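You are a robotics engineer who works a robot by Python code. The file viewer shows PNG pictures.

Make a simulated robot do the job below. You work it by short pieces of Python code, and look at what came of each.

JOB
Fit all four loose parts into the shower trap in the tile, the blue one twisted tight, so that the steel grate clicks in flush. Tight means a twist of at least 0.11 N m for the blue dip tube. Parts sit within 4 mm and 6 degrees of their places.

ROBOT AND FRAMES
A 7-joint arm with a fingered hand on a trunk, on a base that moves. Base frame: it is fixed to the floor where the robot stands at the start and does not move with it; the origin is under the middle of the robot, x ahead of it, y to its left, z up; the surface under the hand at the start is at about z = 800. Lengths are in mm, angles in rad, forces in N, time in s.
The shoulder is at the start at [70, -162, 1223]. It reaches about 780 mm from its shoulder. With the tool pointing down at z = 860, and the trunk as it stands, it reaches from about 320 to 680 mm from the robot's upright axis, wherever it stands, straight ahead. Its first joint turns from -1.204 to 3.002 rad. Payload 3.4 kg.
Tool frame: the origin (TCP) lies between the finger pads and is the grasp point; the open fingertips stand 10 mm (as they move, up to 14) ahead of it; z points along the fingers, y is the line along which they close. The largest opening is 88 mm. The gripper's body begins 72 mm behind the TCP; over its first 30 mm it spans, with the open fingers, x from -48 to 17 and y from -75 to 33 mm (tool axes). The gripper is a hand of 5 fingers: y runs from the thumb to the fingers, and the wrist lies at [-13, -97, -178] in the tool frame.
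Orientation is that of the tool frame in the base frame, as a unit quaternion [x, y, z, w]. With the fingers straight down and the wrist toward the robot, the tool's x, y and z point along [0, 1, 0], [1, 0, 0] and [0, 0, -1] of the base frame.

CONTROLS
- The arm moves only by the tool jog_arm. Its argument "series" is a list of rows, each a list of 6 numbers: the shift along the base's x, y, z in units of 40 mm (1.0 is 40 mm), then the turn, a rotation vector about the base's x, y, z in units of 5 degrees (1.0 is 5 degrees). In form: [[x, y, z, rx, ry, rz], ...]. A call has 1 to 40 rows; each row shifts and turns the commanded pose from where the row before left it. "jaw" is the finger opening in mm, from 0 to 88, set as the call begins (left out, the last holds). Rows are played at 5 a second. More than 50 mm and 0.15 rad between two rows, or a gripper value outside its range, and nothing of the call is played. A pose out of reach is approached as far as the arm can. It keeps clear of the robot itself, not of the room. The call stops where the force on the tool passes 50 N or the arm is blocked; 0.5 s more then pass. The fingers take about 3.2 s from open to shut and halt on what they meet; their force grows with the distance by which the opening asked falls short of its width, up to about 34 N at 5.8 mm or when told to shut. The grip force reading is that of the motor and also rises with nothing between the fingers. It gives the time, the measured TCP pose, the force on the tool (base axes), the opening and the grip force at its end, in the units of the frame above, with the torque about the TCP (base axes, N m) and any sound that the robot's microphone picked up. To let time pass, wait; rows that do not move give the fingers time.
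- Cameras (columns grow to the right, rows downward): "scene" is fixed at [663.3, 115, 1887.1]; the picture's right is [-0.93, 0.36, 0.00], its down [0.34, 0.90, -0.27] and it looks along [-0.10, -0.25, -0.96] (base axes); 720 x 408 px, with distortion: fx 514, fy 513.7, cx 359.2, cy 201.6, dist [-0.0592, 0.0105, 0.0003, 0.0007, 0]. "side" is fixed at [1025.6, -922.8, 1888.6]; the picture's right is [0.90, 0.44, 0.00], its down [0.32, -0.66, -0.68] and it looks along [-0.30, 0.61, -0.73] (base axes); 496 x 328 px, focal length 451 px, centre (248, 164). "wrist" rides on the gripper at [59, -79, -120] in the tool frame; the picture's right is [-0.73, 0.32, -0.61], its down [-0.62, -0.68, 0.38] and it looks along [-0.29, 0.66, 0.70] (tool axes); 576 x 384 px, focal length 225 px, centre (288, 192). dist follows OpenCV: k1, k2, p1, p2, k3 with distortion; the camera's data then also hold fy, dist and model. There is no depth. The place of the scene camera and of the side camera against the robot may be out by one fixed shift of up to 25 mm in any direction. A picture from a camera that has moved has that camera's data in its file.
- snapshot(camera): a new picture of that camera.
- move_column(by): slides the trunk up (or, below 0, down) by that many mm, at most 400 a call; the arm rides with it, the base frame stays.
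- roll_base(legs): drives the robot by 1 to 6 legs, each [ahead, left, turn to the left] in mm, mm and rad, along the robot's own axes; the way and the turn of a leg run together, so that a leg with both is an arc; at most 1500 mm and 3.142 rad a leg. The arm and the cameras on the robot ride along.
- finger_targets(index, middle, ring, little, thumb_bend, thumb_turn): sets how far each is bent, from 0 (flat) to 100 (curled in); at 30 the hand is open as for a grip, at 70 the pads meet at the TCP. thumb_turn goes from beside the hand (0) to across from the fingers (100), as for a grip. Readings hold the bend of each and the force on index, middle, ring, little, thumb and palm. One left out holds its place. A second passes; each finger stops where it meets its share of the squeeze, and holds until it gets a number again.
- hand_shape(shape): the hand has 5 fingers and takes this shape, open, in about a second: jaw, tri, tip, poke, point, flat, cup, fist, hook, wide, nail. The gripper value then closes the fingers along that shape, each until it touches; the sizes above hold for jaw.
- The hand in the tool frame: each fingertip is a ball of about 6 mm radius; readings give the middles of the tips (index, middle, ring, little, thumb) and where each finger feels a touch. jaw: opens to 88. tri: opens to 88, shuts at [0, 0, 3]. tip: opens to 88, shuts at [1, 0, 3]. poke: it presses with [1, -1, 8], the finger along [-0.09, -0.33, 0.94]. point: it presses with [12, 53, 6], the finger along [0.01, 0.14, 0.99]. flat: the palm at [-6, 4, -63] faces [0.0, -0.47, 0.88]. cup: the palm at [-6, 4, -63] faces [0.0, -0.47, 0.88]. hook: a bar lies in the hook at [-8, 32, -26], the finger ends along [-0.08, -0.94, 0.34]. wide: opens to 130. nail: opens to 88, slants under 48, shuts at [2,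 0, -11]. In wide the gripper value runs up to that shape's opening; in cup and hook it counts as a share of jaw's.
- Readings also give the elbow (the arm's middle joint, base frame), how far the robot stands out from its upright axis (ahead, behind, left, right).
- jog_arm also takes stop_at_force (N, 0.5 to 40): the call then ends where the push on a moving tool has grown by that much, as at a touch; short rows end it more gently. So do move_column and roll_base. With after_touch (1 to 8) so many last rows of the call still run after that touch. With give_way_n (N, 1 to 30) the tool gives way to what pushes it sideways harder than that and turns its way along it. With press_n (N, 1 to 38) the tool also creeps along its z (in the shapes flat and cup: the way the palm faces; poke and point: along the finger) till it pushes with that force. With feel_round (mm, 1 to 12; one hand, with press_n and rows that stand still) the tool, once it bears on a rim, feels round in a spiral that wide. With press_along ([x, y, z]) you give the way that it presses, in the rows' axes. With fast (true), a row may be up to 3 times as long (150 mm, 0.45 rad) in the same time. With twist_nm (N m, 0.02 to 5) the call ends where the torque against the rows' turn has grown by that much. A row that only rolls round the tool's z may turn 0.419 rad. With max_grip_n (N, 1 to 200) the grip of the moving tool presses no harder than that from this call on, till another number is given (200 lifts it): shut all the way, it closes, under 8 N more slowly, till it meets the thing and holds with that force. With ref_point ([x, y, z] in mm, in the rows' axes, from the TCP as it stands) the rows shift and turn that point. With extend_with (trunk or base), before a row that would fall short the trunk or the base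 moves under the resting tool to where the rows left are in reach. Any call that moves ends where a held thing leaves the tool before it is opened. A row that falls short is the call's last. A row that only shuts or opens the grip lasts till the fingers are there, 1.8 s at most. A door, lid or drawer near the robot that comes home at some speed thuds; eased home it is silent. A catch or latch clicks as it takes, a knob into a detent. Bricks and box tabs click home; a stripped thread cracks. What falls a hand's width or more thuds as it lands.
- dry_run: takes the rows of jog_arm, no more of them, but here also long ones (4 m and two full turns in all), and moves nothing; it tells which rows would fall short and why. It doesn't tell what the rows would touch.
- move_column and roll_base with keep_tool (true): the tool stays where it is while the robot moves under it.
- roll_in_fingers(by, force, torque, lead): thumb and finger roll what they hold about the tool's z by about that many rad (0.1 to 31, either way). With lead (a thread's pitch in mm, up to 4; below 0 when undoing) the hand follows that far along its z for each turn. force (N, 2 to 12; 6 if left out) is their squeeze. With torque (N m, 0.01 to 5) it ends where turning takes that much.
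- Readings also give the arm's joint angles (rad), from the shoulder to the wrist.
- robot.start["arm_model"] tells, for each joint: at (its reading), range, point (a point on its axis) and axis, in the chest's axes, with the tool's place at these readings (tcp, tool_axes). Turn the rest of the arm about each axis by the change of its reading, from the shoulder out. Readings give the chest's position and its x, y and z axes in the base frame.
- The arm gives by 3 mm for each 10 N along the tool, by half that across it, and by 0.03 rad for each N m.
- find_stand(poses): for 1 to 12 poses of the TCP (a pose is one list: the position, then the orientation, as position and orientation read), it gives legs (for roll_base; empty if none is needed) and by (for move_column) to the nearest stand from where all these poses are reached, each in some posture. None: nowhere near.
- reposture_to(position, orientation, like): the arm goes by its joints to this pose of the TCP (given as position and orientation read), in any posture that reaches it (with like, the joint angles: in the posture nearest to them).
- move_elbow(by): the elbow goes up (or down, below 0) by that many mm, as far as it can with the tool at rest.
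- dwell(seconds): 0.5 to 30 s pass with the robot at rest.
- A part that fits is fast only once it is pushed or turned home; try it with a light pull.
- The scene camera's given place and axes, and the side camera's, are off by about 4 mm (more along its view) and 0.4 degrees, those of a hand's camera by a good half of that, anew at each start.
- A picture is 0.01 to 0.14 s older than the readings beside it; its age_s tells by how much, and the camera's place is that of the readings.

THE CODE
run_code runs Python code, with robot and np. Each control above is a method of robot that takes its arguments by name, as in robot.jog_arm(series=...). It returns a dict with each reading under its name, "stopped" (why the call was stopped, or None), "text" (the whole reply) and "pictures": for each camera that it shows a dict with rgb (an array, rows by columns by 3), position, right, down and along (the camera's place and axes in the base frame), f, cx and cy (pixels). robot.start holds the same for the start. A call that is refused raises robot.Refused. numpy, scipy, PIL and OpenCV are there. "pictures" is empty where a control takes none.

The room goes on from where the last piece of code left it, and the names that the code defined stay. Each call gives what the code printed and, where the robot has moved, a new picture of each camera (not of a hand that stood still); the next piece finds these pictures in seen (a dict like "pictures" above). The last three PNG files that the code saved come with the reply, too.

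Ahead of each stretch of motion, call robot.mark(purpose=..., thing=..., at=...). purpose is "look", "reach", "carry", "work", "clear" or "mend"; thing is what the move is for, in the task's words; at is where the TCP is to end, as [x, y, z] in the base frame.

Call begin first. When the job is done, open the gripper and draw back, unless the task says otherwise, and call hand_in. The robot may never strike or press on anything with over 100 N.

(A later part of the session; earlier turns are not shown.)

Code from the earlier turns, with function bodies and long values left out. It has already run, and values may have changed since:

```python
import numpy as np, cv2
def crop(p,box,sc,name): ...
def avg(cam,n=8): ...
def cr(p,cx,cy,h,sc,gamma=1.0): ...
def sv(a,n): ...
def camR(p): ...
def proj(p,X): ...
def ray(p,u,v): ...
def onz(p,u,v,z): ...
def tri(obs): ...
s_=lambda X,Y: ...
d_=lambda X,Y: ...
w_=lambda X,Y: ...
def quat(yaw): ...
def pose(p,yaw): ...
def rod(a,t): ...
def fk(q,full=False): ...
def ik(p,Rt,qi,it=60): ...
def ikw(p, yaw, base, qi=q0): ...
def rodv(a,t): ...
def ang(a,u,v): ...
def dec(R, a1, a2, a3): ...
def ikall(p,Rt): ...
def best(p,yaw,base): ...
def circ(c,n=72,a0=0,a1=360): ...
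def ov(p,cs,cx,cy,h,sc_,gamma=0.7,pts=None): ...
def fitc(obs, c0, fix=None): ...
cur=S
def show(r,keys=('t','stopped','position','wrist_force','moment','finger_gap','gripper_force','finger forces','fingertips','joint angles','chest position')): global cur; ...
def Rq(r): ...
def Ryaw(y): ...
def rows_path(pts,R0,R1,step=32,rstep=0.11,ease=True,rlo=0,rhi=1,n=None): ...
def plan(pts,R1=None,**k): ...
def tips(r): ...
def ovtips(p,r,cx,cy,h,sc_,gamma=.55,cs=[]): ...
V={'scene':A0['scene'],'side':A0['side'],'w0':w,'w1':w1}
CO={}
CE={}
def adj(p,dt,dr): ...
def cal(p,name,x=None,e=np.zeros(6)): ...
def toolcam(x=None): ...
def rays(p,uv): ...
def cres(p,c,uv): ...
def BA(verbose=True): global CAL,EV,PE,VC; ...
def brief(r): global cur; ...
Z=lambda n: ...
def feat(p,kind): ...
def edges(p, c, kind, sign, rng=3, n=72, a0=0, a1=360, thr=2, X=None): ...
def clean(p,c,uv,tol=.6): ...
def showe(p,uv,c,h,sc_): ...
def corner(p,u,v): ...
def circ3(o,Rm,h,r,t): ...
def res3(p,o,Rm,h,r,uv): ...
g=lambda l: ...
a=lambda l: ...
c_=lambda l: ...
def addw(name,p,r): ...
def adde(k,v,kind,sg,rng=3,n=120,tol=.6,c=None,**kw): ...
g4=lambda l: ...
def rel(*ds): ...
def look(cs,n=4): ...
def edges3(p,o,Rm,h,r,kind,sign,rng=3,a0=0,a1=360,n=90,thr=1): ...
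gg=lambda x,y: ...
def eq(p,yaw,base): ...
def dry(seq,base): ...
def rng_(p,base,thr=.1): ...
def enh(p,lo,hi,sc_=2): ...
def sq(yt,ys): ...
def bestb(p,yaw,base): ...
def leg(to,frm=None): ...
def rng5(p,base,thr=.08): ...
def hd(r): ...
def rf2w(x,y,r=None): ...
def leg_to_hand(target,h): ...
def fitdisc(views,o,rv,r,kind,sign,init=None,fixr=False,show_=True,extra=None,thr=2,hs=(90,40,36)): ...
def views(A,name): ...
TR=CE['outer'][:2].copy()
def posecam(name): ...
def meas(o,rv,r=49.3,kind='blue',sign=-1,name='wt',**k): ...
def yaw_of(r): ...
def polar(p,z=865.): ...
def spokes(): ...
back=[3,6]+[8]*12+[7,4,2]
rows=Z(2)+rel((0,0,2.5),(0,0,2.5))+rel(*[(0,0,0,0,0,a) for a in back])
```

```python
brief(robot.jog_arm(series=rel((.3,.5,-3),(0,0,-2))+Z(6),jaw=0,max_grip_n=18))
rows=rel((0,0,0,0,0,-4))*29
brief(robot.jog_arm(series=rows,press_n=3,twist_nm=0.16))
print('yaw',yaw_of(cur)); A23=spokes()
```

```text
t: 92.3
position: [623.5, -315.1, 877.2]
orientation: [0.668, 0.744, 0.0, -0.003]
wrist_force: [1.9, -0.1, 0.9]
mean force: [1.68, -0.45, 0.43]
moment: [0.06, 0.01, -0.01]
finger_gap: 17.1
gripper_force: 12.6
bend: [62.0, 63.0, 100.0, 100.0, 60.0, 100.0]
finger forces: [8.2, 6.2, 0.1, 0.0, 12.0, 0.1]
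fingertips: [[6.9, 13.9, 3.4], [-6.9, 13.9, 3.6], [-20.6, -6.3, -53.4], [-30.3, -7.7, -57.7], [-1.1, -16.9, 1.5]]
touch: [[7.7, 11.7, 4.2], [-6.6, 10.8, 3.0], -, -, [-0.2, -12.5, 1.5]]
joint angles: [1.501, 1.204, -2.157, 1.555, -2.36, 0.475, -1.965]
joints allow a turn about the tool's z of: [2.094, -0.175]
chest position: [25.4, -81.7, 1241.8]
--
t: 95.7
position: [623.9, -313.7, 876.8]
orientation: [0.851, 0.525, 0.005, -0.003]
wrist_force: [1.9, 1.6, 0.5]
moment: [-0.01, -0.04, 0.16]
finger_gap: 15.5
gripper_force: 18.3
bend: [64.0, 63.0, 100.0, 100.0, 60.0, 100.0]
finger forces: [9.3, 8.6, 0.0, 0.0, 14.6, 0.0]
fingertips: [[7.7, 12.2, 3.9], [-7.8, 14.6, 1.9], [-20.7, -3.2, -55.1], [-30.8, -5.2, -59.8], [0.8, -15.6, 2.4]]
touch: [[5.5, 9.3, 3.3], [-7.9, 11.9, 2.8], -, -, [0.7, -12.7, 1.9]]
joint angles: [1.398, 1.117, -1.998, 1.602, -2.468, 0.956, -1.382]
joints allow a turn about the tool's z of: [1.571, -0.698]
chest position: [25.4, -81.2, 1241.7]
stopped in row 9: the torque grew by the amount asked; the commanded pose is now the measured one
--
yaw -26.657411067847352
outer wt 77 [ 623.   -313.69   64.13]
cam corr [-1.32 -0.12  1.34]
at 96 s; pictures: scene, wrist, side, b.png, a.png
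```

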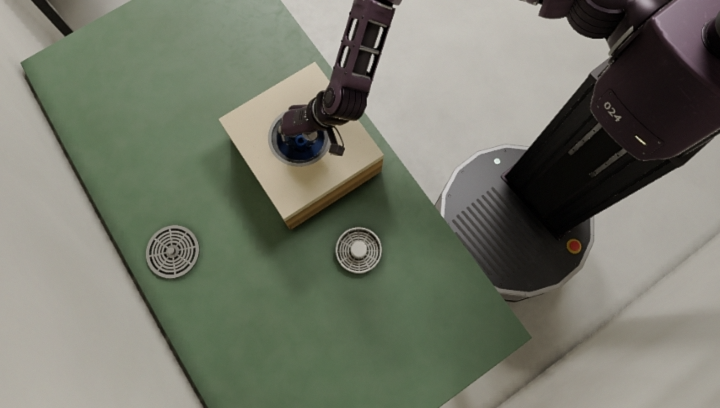

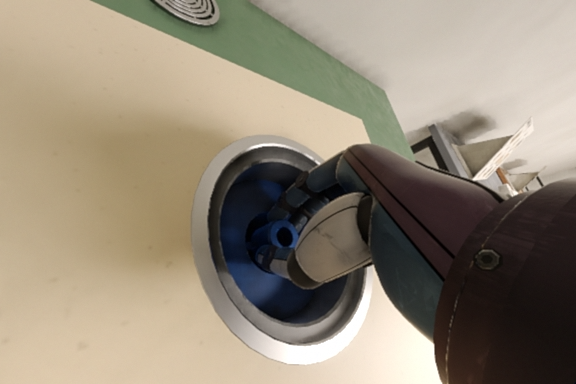

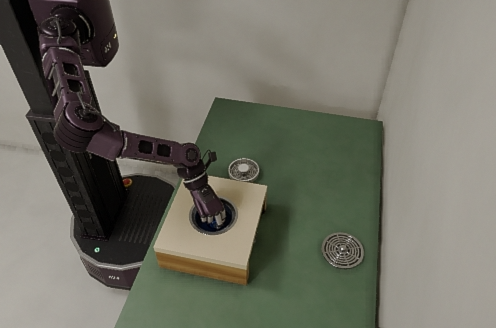

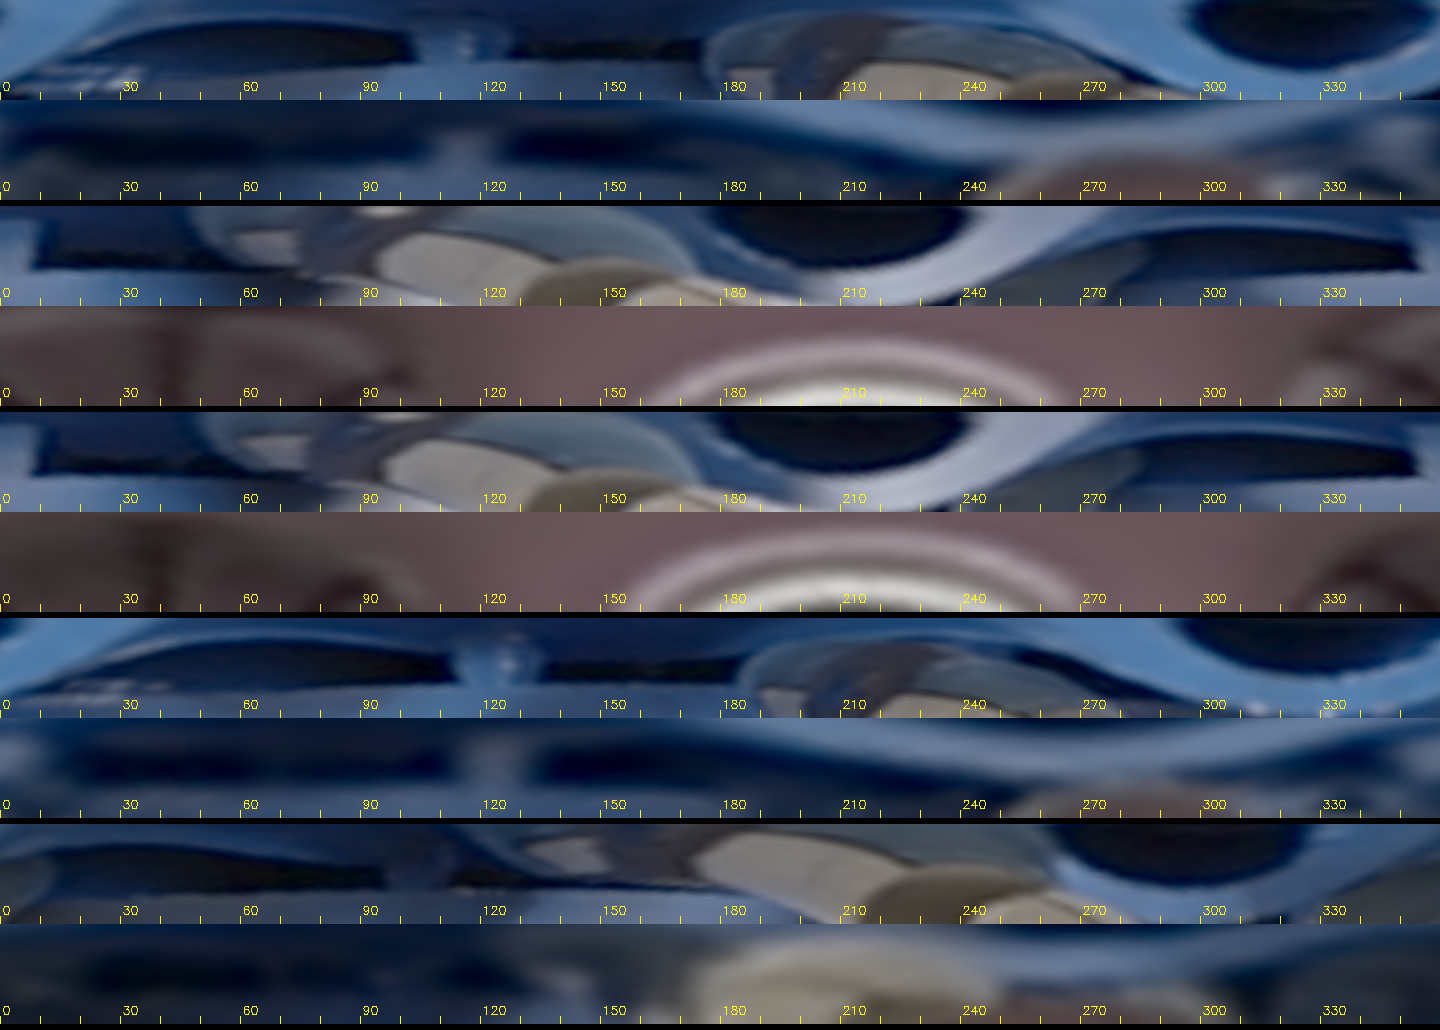

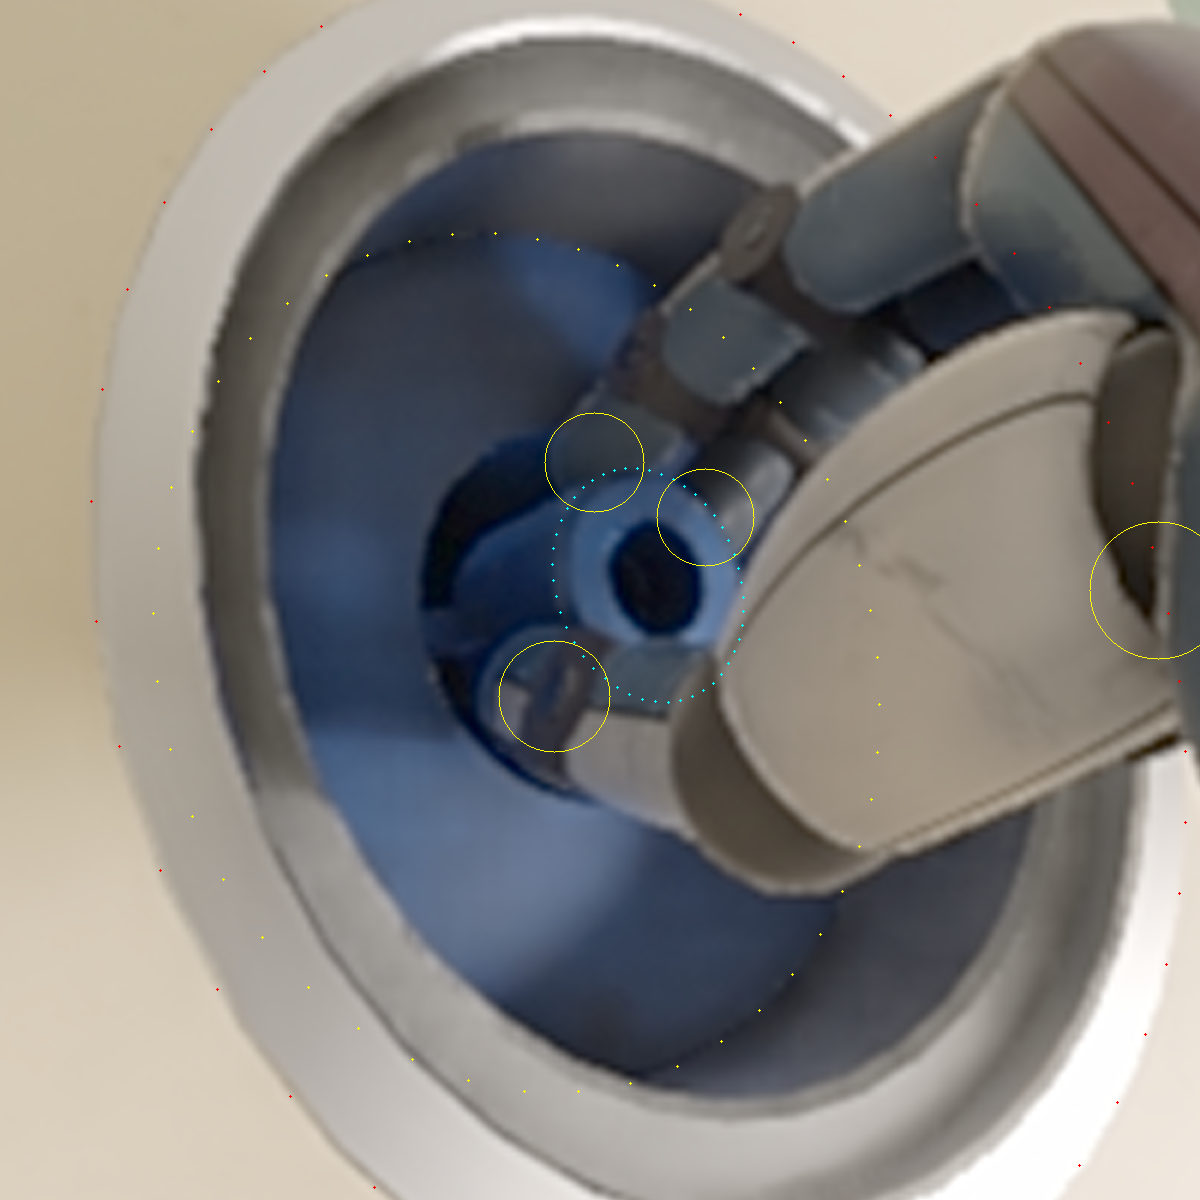

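```python
ms=[]
for i in range(4):
    r=robot.dwell(seconds=0.5); ms.append(r['moment']); print(r['moment'],r.get('mean force'),r['finger forces'])
cur=r; print(np.mean(ms,0))
```

```text
[-0.01, -0.01, 0.14] [2.14, 1.4, 0.44] [9.3, 8.5, 0.0, 0.0, 14.8, 0.0]
[0.01, -0.06, 0.13] [1.74, 1.66, 0.07] [9.0, 8.6, 0.0, 0.0, 15.4, 0.0]
[0.02, -0.03, 0.12] [1.93, 1.8, 0.62] [8.8, 8.9, 0.1, 0.0, 15.9, 0.0]
[-0.01, 0.0, 0.13] [1.77, 2.23, 0.04] [8.7, 8.9, 0.0, 0.0, 16.0, 0.1]
[ 0.   -0.02  0.13]
at 98 s; pictures: scene, wrist, side
```

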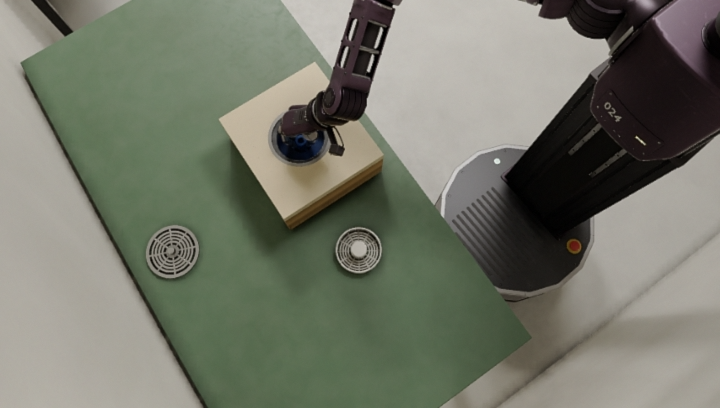

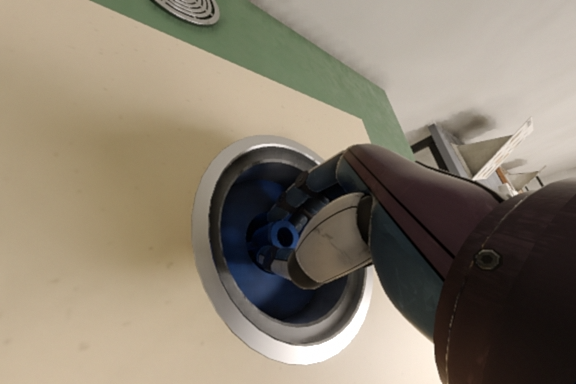

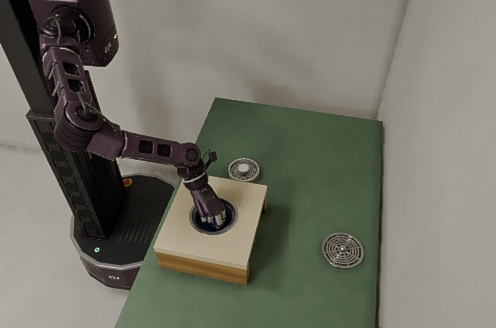

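```python
brief(robot.jog_arm(series=rel((0,0,0,0,0,-1))*7,twist_nm=0.08))
for i in range(2):
    r=robot.dwell(seconds=0.5); print(r['moment'],r.get('mean force'),r['finger forces'])
cur=r
print('yaw',yaw_of(cur)); A24=spokes()
```

```text
t: 100.0
position: [624.9, -314.0, 876.6]
orientation: [0.88, 0.475, 0.003, -0.001]
wrist_force: [2.3, 2.5, -0.6]
moment: [-0.03, -0.02, 0.21]
finger_gap: 15.4
gripper_force: 18.2
bend: [65.0, 62.0, 100.0, 100.0, 60.0, 100.0]
finger forces: [8.7, 10.3, 0.0, 0.0, 16.4, 0.0]
fingertips: [[7.5, 10.7, 2.8], [-8.4, 15.3, 3.1], [-20.7, -3.2, -55.1], [-30.8, -5.2, -59.8], [-1.3, -16.3, 2.4]]
touch: [[4.8, 7.7, 2.8], [-8.2, 12.2, 3.7], -, -, [-1.7, -12.9, 2.3]]
joint angles: [1.389, 1.087, -1.981, 1.59, -2.445, 1.047, -1.293]
joints allow a turn about the tool's z of: [1.396, -0.873]
chest position: [25.2, -82.4, 1240.5]
--
[0.04, -0.06, 0.17] [3.32, 2.54, 0.32] [8.8, 10.2, 0.0, 0.1, 16.2, 0.0]
[-0.02, -0.02, 0.17] [3.12, 1.88, 0.1] [8.7, 10.2, 0.1, 0.1, 16.1, 0.0]
yaw -33.43702547944715
outer wt 86 [ 622.24 -314.44   64.76]
cam corr [-0.16 -0.26  0.48]
at 101 s; pictures: scene, wrist, side, b.png, a.png
```

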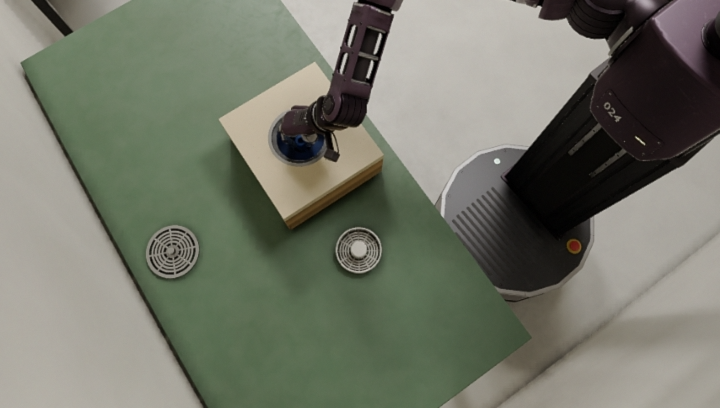

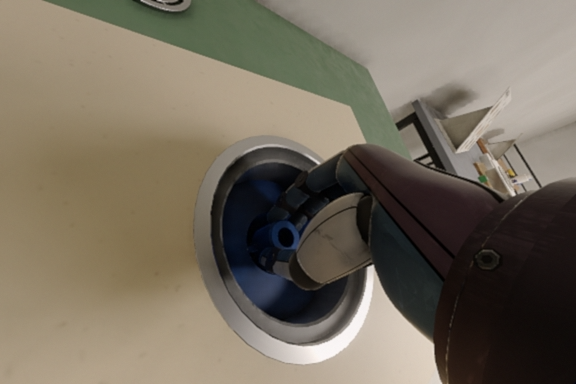

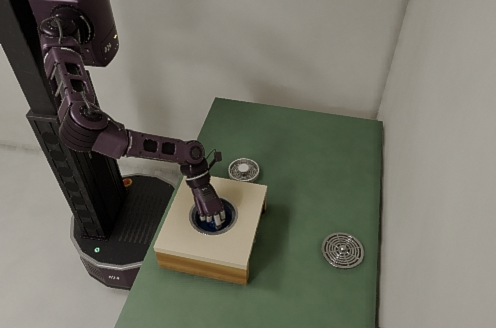

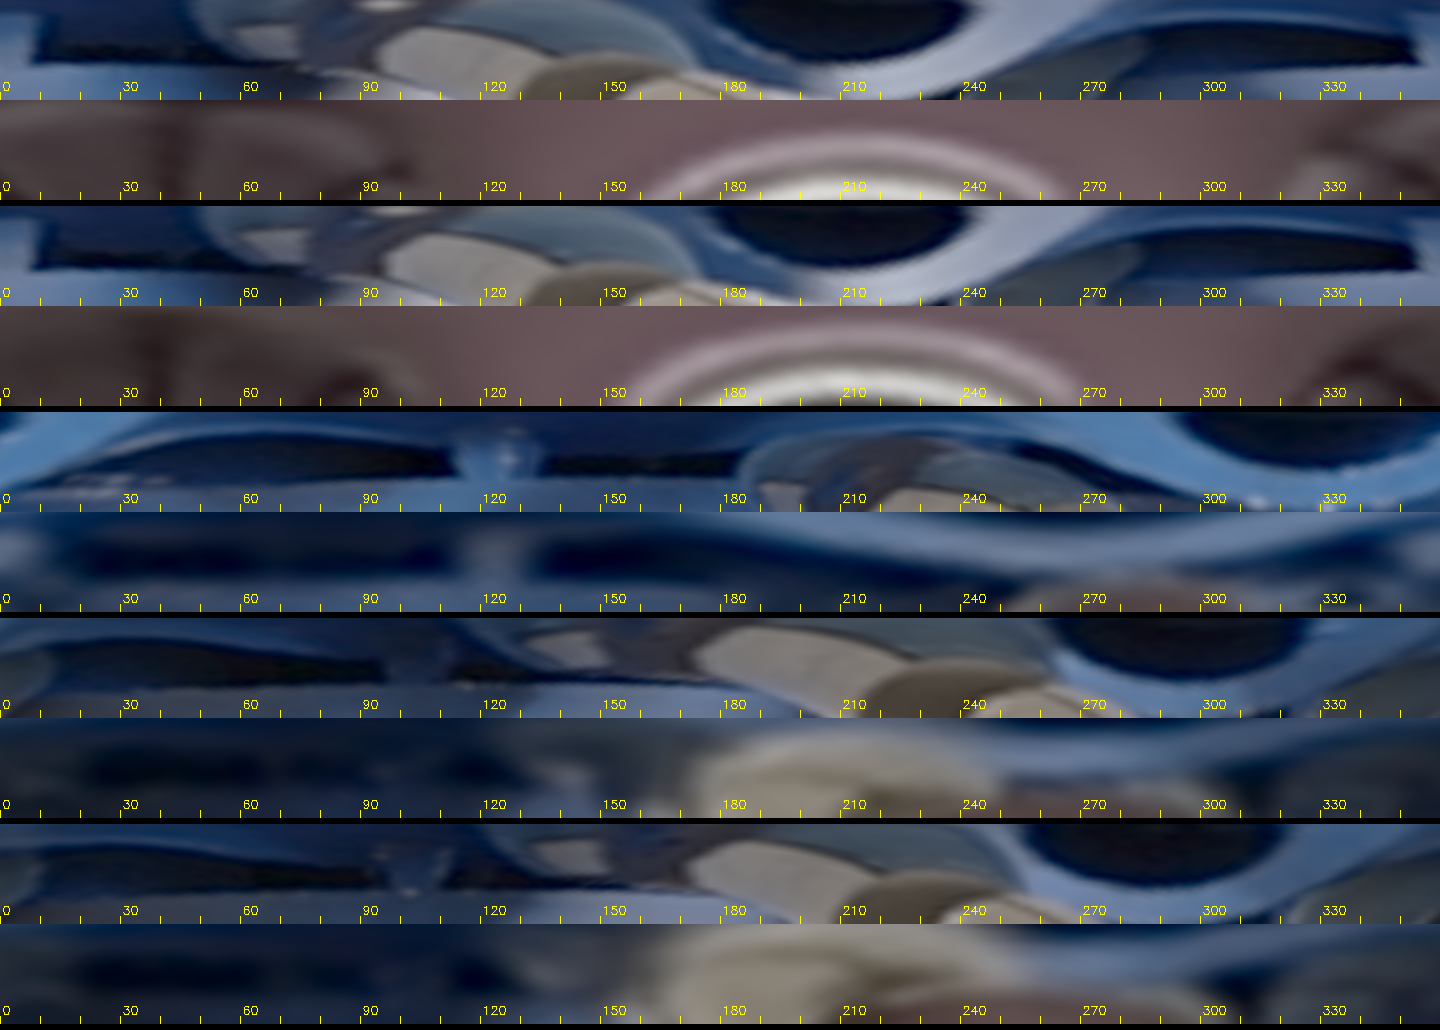

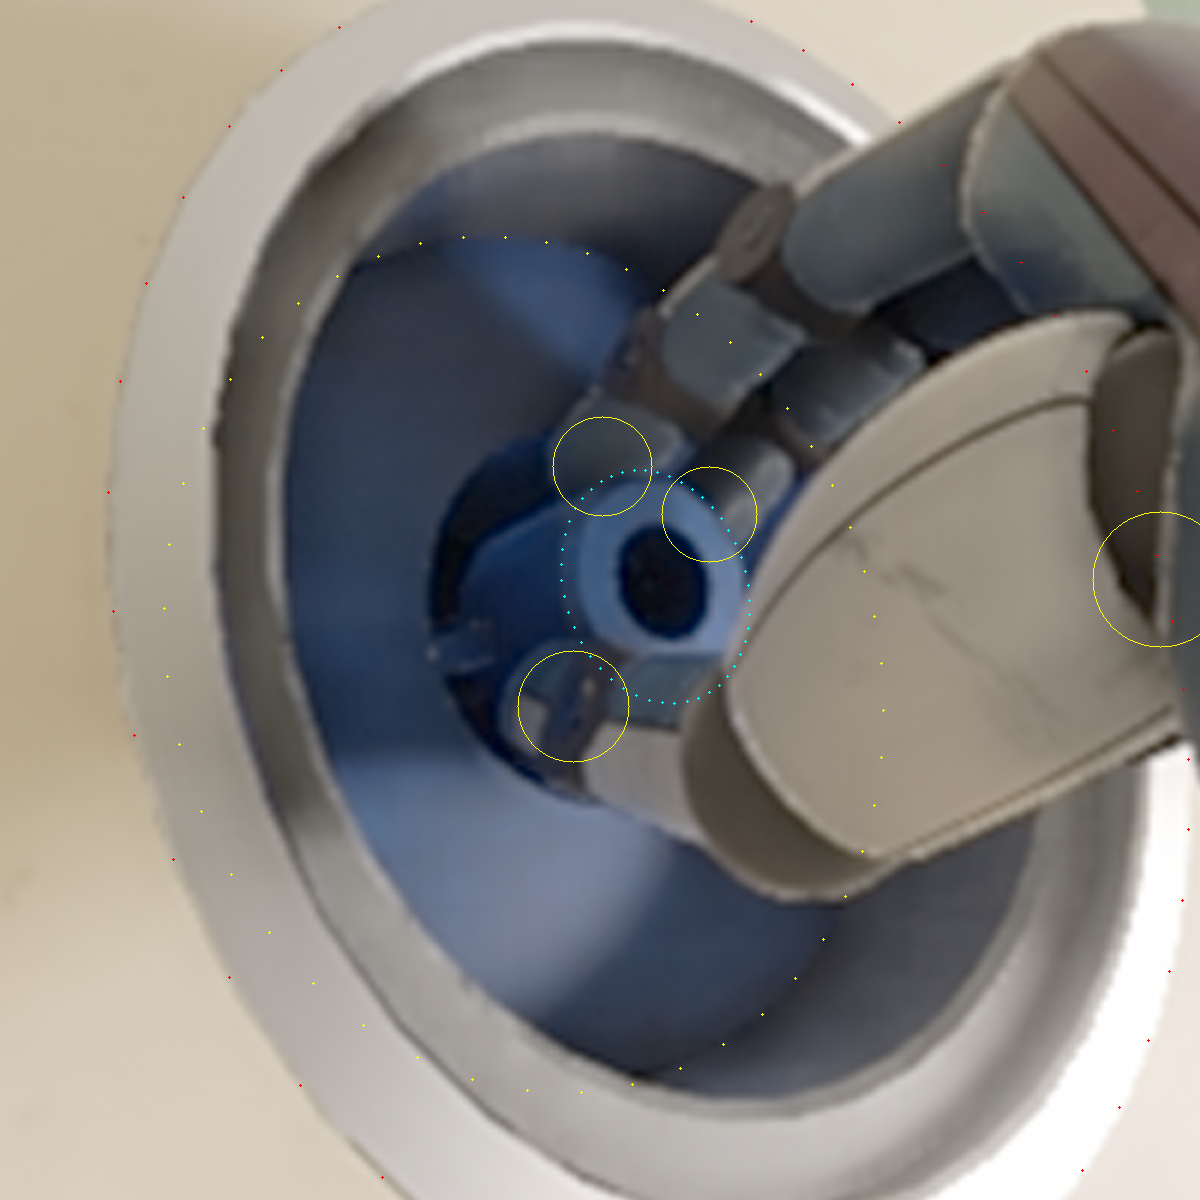

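```python
for c_ in CO.values(): c_.pop('wt',None)
V.pop('wt',None)
robot.mark(purpose='clear',thing='blue dip tube',at=[*TR,935])
brief(robot.jog_arm(series=Z(3)+rel((-.5,0,3),(-.5,0,6),(0,0,10),(0,0,12)),jaw=36))
st=CE['strK'][:2]
robot.mark(purpose='reach',thing='strainer',at=[*st,818])
p=cur['position']
rows=plan([[p[0]-2,p[1]+5,950],[st[0],st[1]-10,950],[*st,872]],Ryaw(8),step=30,rlo=.1,rhi=.85)
t=robot.dry_run(series=rows+rel((0,0,-55)))['text']; print(t[:200])
if t.startswith('every'):
    brief(robot.jog_arm(series=rows,jaw=49))
    A25={c:avg(c,6) for c in ['scene','side','wrist']}; r25=cur; addw('w25',A25['wrist'],r25)
    sv(ovtips(VC['w25'],r25,250,240,85,8,gamma=.9,cs=[CE['strK'],CE['strR']]),'a.png')
    cs=[CE['outer'],[*TR,865,49.3],[*TR,880,13]]
    sv(np.hstack([ov(cal(A25['scene'],'scene'),cs,300,137,35,10,.6),ov(cal(A25['side'],'side'),cs,214,215,35,10,.6)]),'b.png')
```

```text
t: 103.9
position: [622.8, -314.0, 907.9]
orientation: [0.882, 0.471, 0.002, -0.002]
wrist_force: [0.8, -0.4, 0.5]
moment: [-0.01, 0.0, 0.0]
finger_gap: 36.4
gripper_force: 0.0
bend: [53.0, 54.0, 95.0, 96.0, 53.0, 100.0]
finger forces: [0.0, 0.1, 0.0, 0.0, 0.1, 0.1]
fingertips: [[7.6, 24.8, 3.1], [-7.5, 23.3, 2.4], [-20.7, -5.9, -46.6], [-30.5, -7.0, -52.3], [-0.1, -24.2, 1.8]]
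joint angles: [1.454, 1.134, -1.958, 1.662, -2.403, 1.119, -1.346]
joints allow a turn about the tool's z of: [1.396, -0.873]
chest position: [24.3, -83.3, 1241.6]
--
every row is in reach
fingertips at the last pose, as now bent (base frame): [[611.0, -57.0, 814.0], [613.0, -72.0, 814.0], [585.0, -89.0, 863.0], [585.0, -99.0, 869.0], [563.0, -70.0, 815.0]]
t: 107.1
position: [587.2, -66.2, 871.7]
orientation: [0.657, 0.754, 0.0, -0.001]
wrist_force: [-1.1, -0.3, -0.4]
moment: [0.02, 0.03, 0.0]
finger_gap: 47.7
gripper_force: 0.0
bend: [48.0, 47.0, 95.0, 96.0, 50.0, 100.0]
finger forces: [0.1, 0.0, 0.1, 0.0, 0.0, 0.0]
fingertips: [[7.0, 30.0, 3.1], [-8.5, 30.9, 2.5], [-20.7, -5.9, -46.6], [-30.5, -7.0, -52.3], [0.3, -30.8, 2.1]]
joint angles: [1.374, 0.691, -1.969, 1.7, -2.564, 1.004, -1.487]
joints allow a turn about the tool's z of: [1.745, -0.873]
chest position: [24.0, -80.5, 1240.7]
--
at 107 s; pictures: scene, wrist, side, a.png, b.png
```

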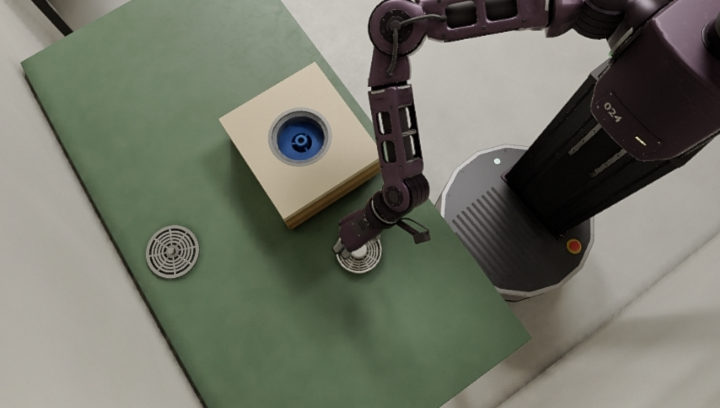

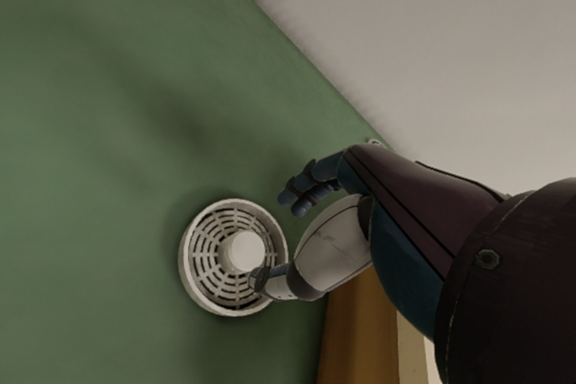

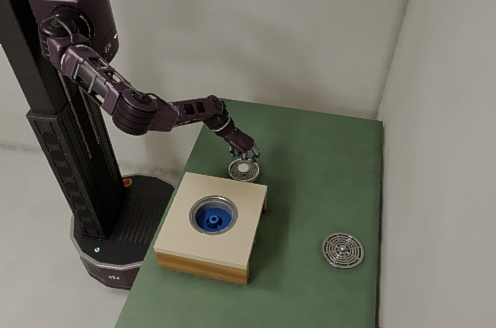

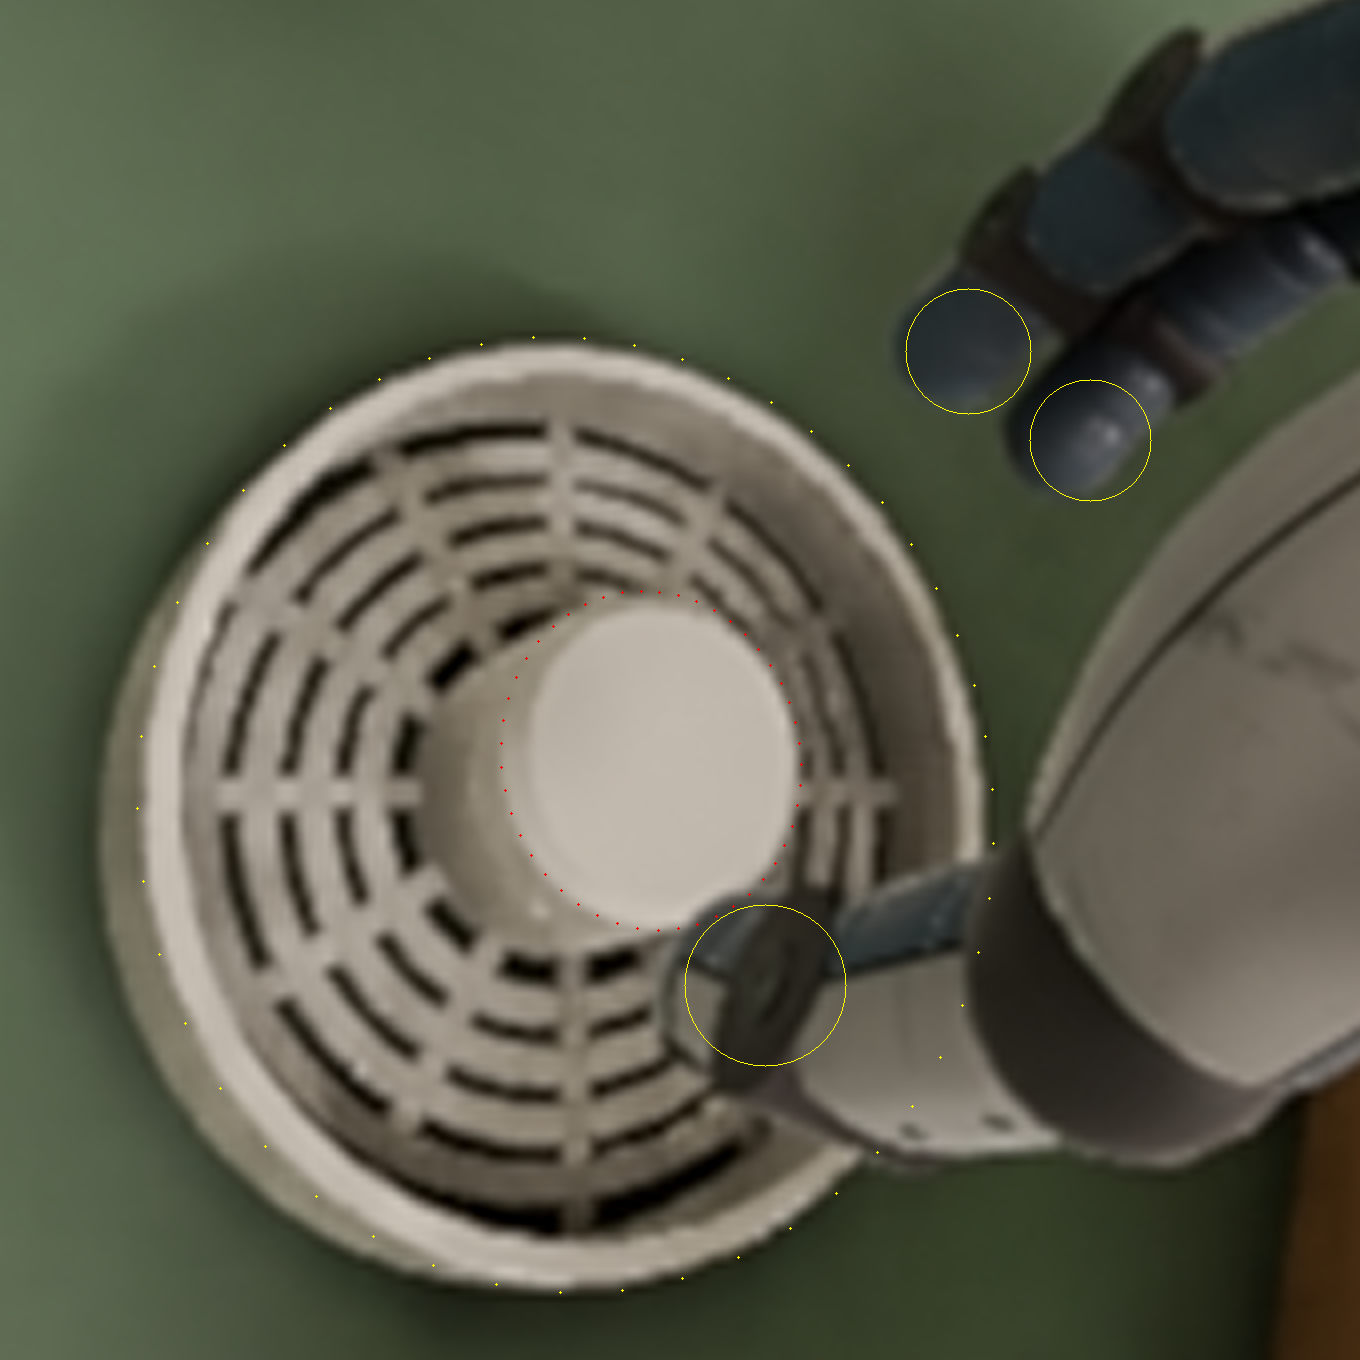

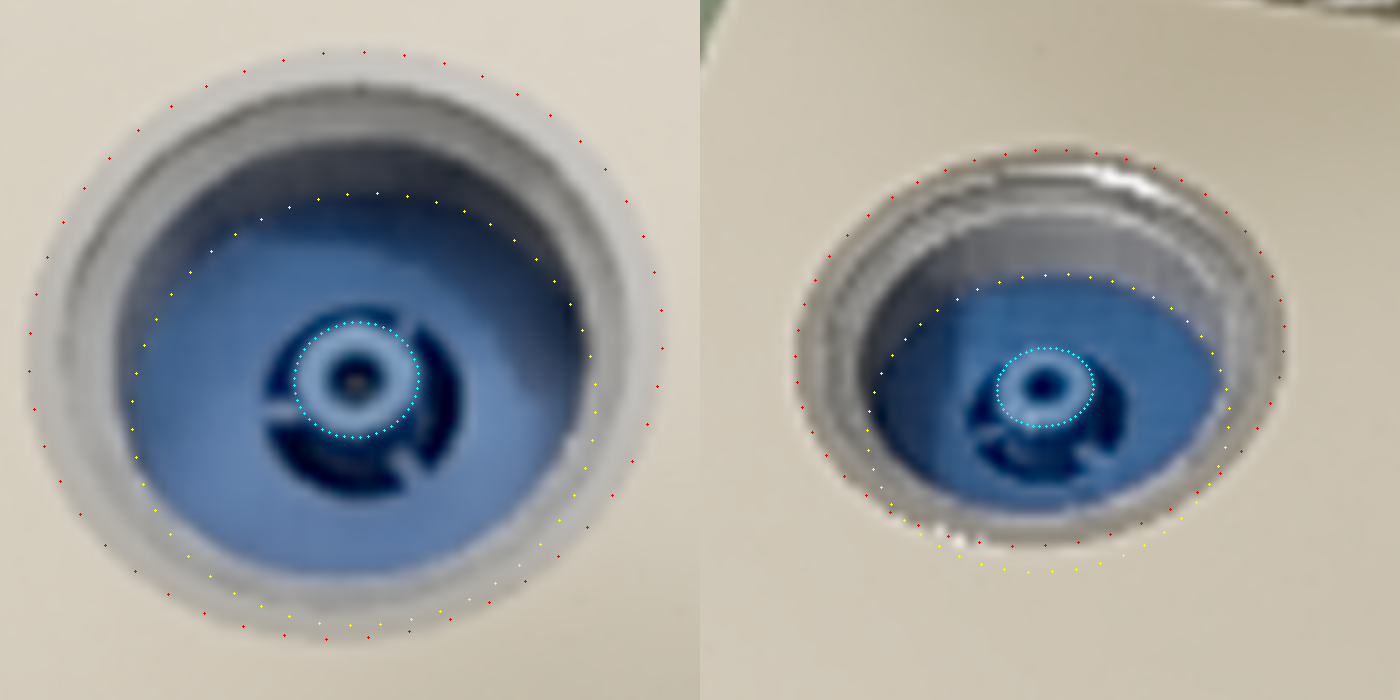

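```python
e=edges(VC['w25'],CE['strR'],'lum',-1,rng=2.5,n=120); e,x=clean(VC['w25'],CE['strR'],e); print(CE['strR'],x,CE['strK'])
st=x[:2]
brief(robot.jog_arm(series=plan([[*st,850],[*st,817]],step=5,ease=False),stop_at_force=3))
wa=avg('wrist',4)
sv(ovtips(cal(wa,'w'),cur,270,235,85,8,gamma=.9,cs=[[*st,*CE['strK'][2:]],[*st,*CE['strR'][2:]]]),'a.png')
```

```text
[588.11 -66.76 815.68  48.73] [587.59 -66.53  47.7 ] [588.1  -66.76 822.34  17.24]
t: 109.7
position: [587.1, -67.8, 815.8]
orientation: [0.657, 0.754, 0.001, -0.001]
wrist_force: [-0.4, 0.6, -0.1]
moment: [-0.01, 0.03, 0.01]
finger_gap: 47.7
gripper_force: 0.1
bend: [48.0, 47.0, 95.0, 96.0, 50.0, 100.0]
finger forces: [0.1, 0.0, 0.0, 0.1, 0.0, 0.1]
fingertips: [[7.0, 30.0, 3.1], [-8.5, 30.9, 2.5], [-20.7, -5.9, -46.6], [-30.5, -7.0, -52.3], [0.3, -30.8, 2.1]]
joint angles: [1.246, 0.637, -1.974, 1.552, -2.667, 0.911, -1.438]
joints allow a turn about the tool's z of: [1.745, -1.222]
chest position: [24.0, -80.5, 1240.7]
--
at 110 s; pictures: scene, wrist, side, a.png
```

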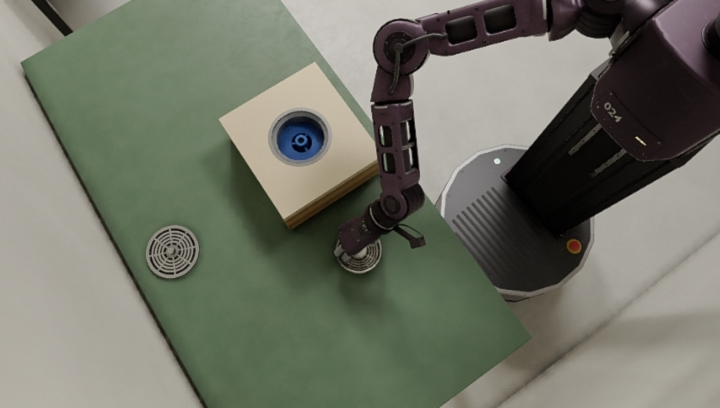

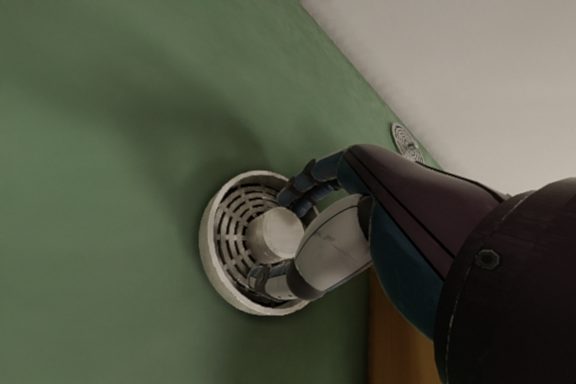

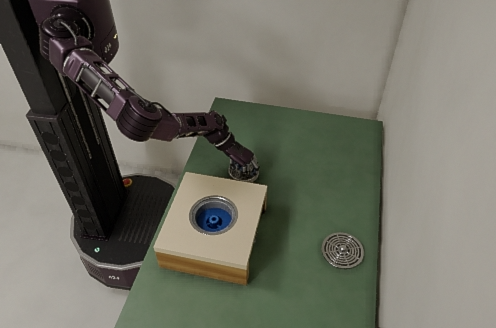

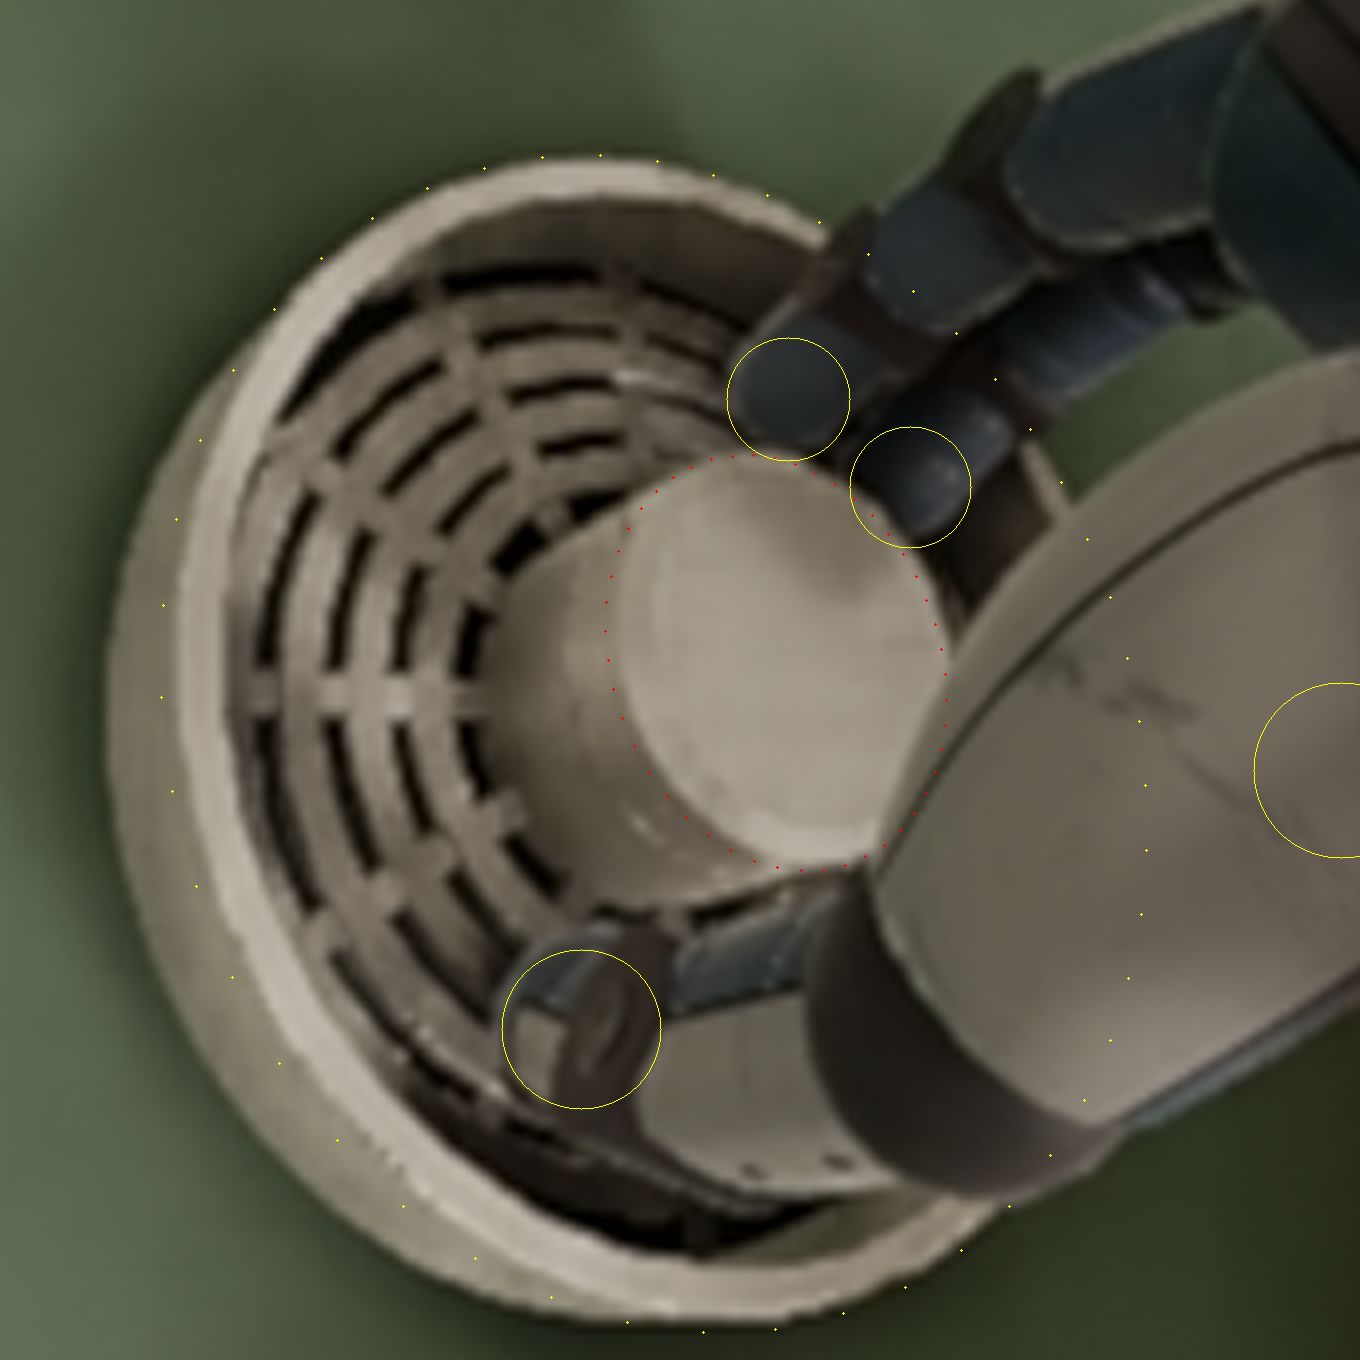

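```python
brief(robot.jog_arm(series=Z(1),jaw=0,max_grip_n=10))
p=cur['position']; zg=p[2]
ff=cur['finger forces']
if ff[4]>4 and ff[0]+ff[1]>4:
    robot.mark(purpose='carry',thing='strainer',at=[*TR,881])
    rows=plan([[p[0],p[1],950],[TR[0],TR[1]+10,955],[*TR,932]],Ryaw(-10),step=26,rlo=.25,rhi=.9)
    t=robot.dry_run(series=rows+rel((0,0,-55)))['text']; print(t[:100])
    if t.startswith('every'):
        brief(robot.jog_arm(series=rows))
        A26={c:avg(c,6) for c in ['scene','side','wrist']}; r26=cur; addw('wt',A26['wrist'],cur); adde('outer','wt','warm',1,rng=4); posecam('wt')
        p=cur['position']; cs=[CE['outer'],[*TR,p[2]-zg+815.5,48],[*TR,p[2]-zg+822.5,17]]
        sv(ovtips(VC['wt'],cur,255,245,110,6,gamma=.9,cs=cs),'a.png')
        sv(np.hstack([ov(cal(A26['scene'],'scene'),cs,300,133,35,10,.9),ov(cal(A26['side'],'side'),cs,214,210,35,10,.9)]),'b.png')
```

```text
t: 111.5
position: [587.1, -67.8, 816.1]
orientation: [0.657, 0.754, 0.001, -0.001]
wrist_force: [0.7, -0.4, 0.1]
mean force: [0.0, -0.18, -0.06]
moment: [-0.01, -0.01, 0.0]
finger_gap: 27.3
gripper_force: 7.3
bend: [58.0, 59.0, 98.0, 99.0, 57.0, 100.0]
finger forces: [3.5, 2.6, 0.1, 0.0, 6.0, 0.1]
fingertips: [[6.9, 19.1, 2.8], [-7.8, 18.5, 2.3], [-21.6, -6.3, -49.7], [-29.9, -7.6, -55.2], [0.1, -21.7, 2.6]]
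touch: [[6.6, 14.6, 2.7], [-5.5, 15.2, 3.7], -, -, [0.5, -16.9, 0.6]]
joint angles: [1.248, 0.637, -1.974, 1.552, -2.667, 0.913, -1.438]
joints allow a turn about the tool's z of: [1.745, -1.222]
chest position: [24.0, -80.5, 1240.7]
--
every row is in reach
fingertips at the last pose, as now bent (base frame): [[644.0, -311.0, 875.0]
t: 115.3
position: [623.2, -313.4, 934.0]
orientation: [0.765, 0.644, 0.001, 0.001]
wrist_force: [0.1, 0.4, 0.3]
moment: [0.01, 0.01, -0.02]
finger_gap: 27.7
gripper_force: 9.7
bend: [58.0, 59.0, 100.0, 100.0, 57.0, 100.0]
finger forces: [5.1, 3.6, 0.0, 0.1, 8.5, 0.0]
fingertips: [[6.9, 19.1, 2.8], [-6.8, 17.8, 3.5], [-21.0, -4.0, -54.7], [-30.9, -4.9, -59.8], [0.1, -21.7, 2.6]]
touch: [[7.3, 14.6, 2.8], [-4.8, 14.9, 3.2], -, -, [0.1, -16.9, 0.9]]
joint angles: [1.536, 1.258, -1.984, 1.714, -2.365, 0.855, -1.787]
joints allow a turn about the tool's z of: [1.745, -0.524]
chest position: [24.7, -82.1, 1240.4]
--
outer wt 76 [ 623.69 -315.8    65.64]
cam corr [-0.54  0.03 -1.02]
at 115 s; pictures: scene, wrist, side, a.png, b.png
```

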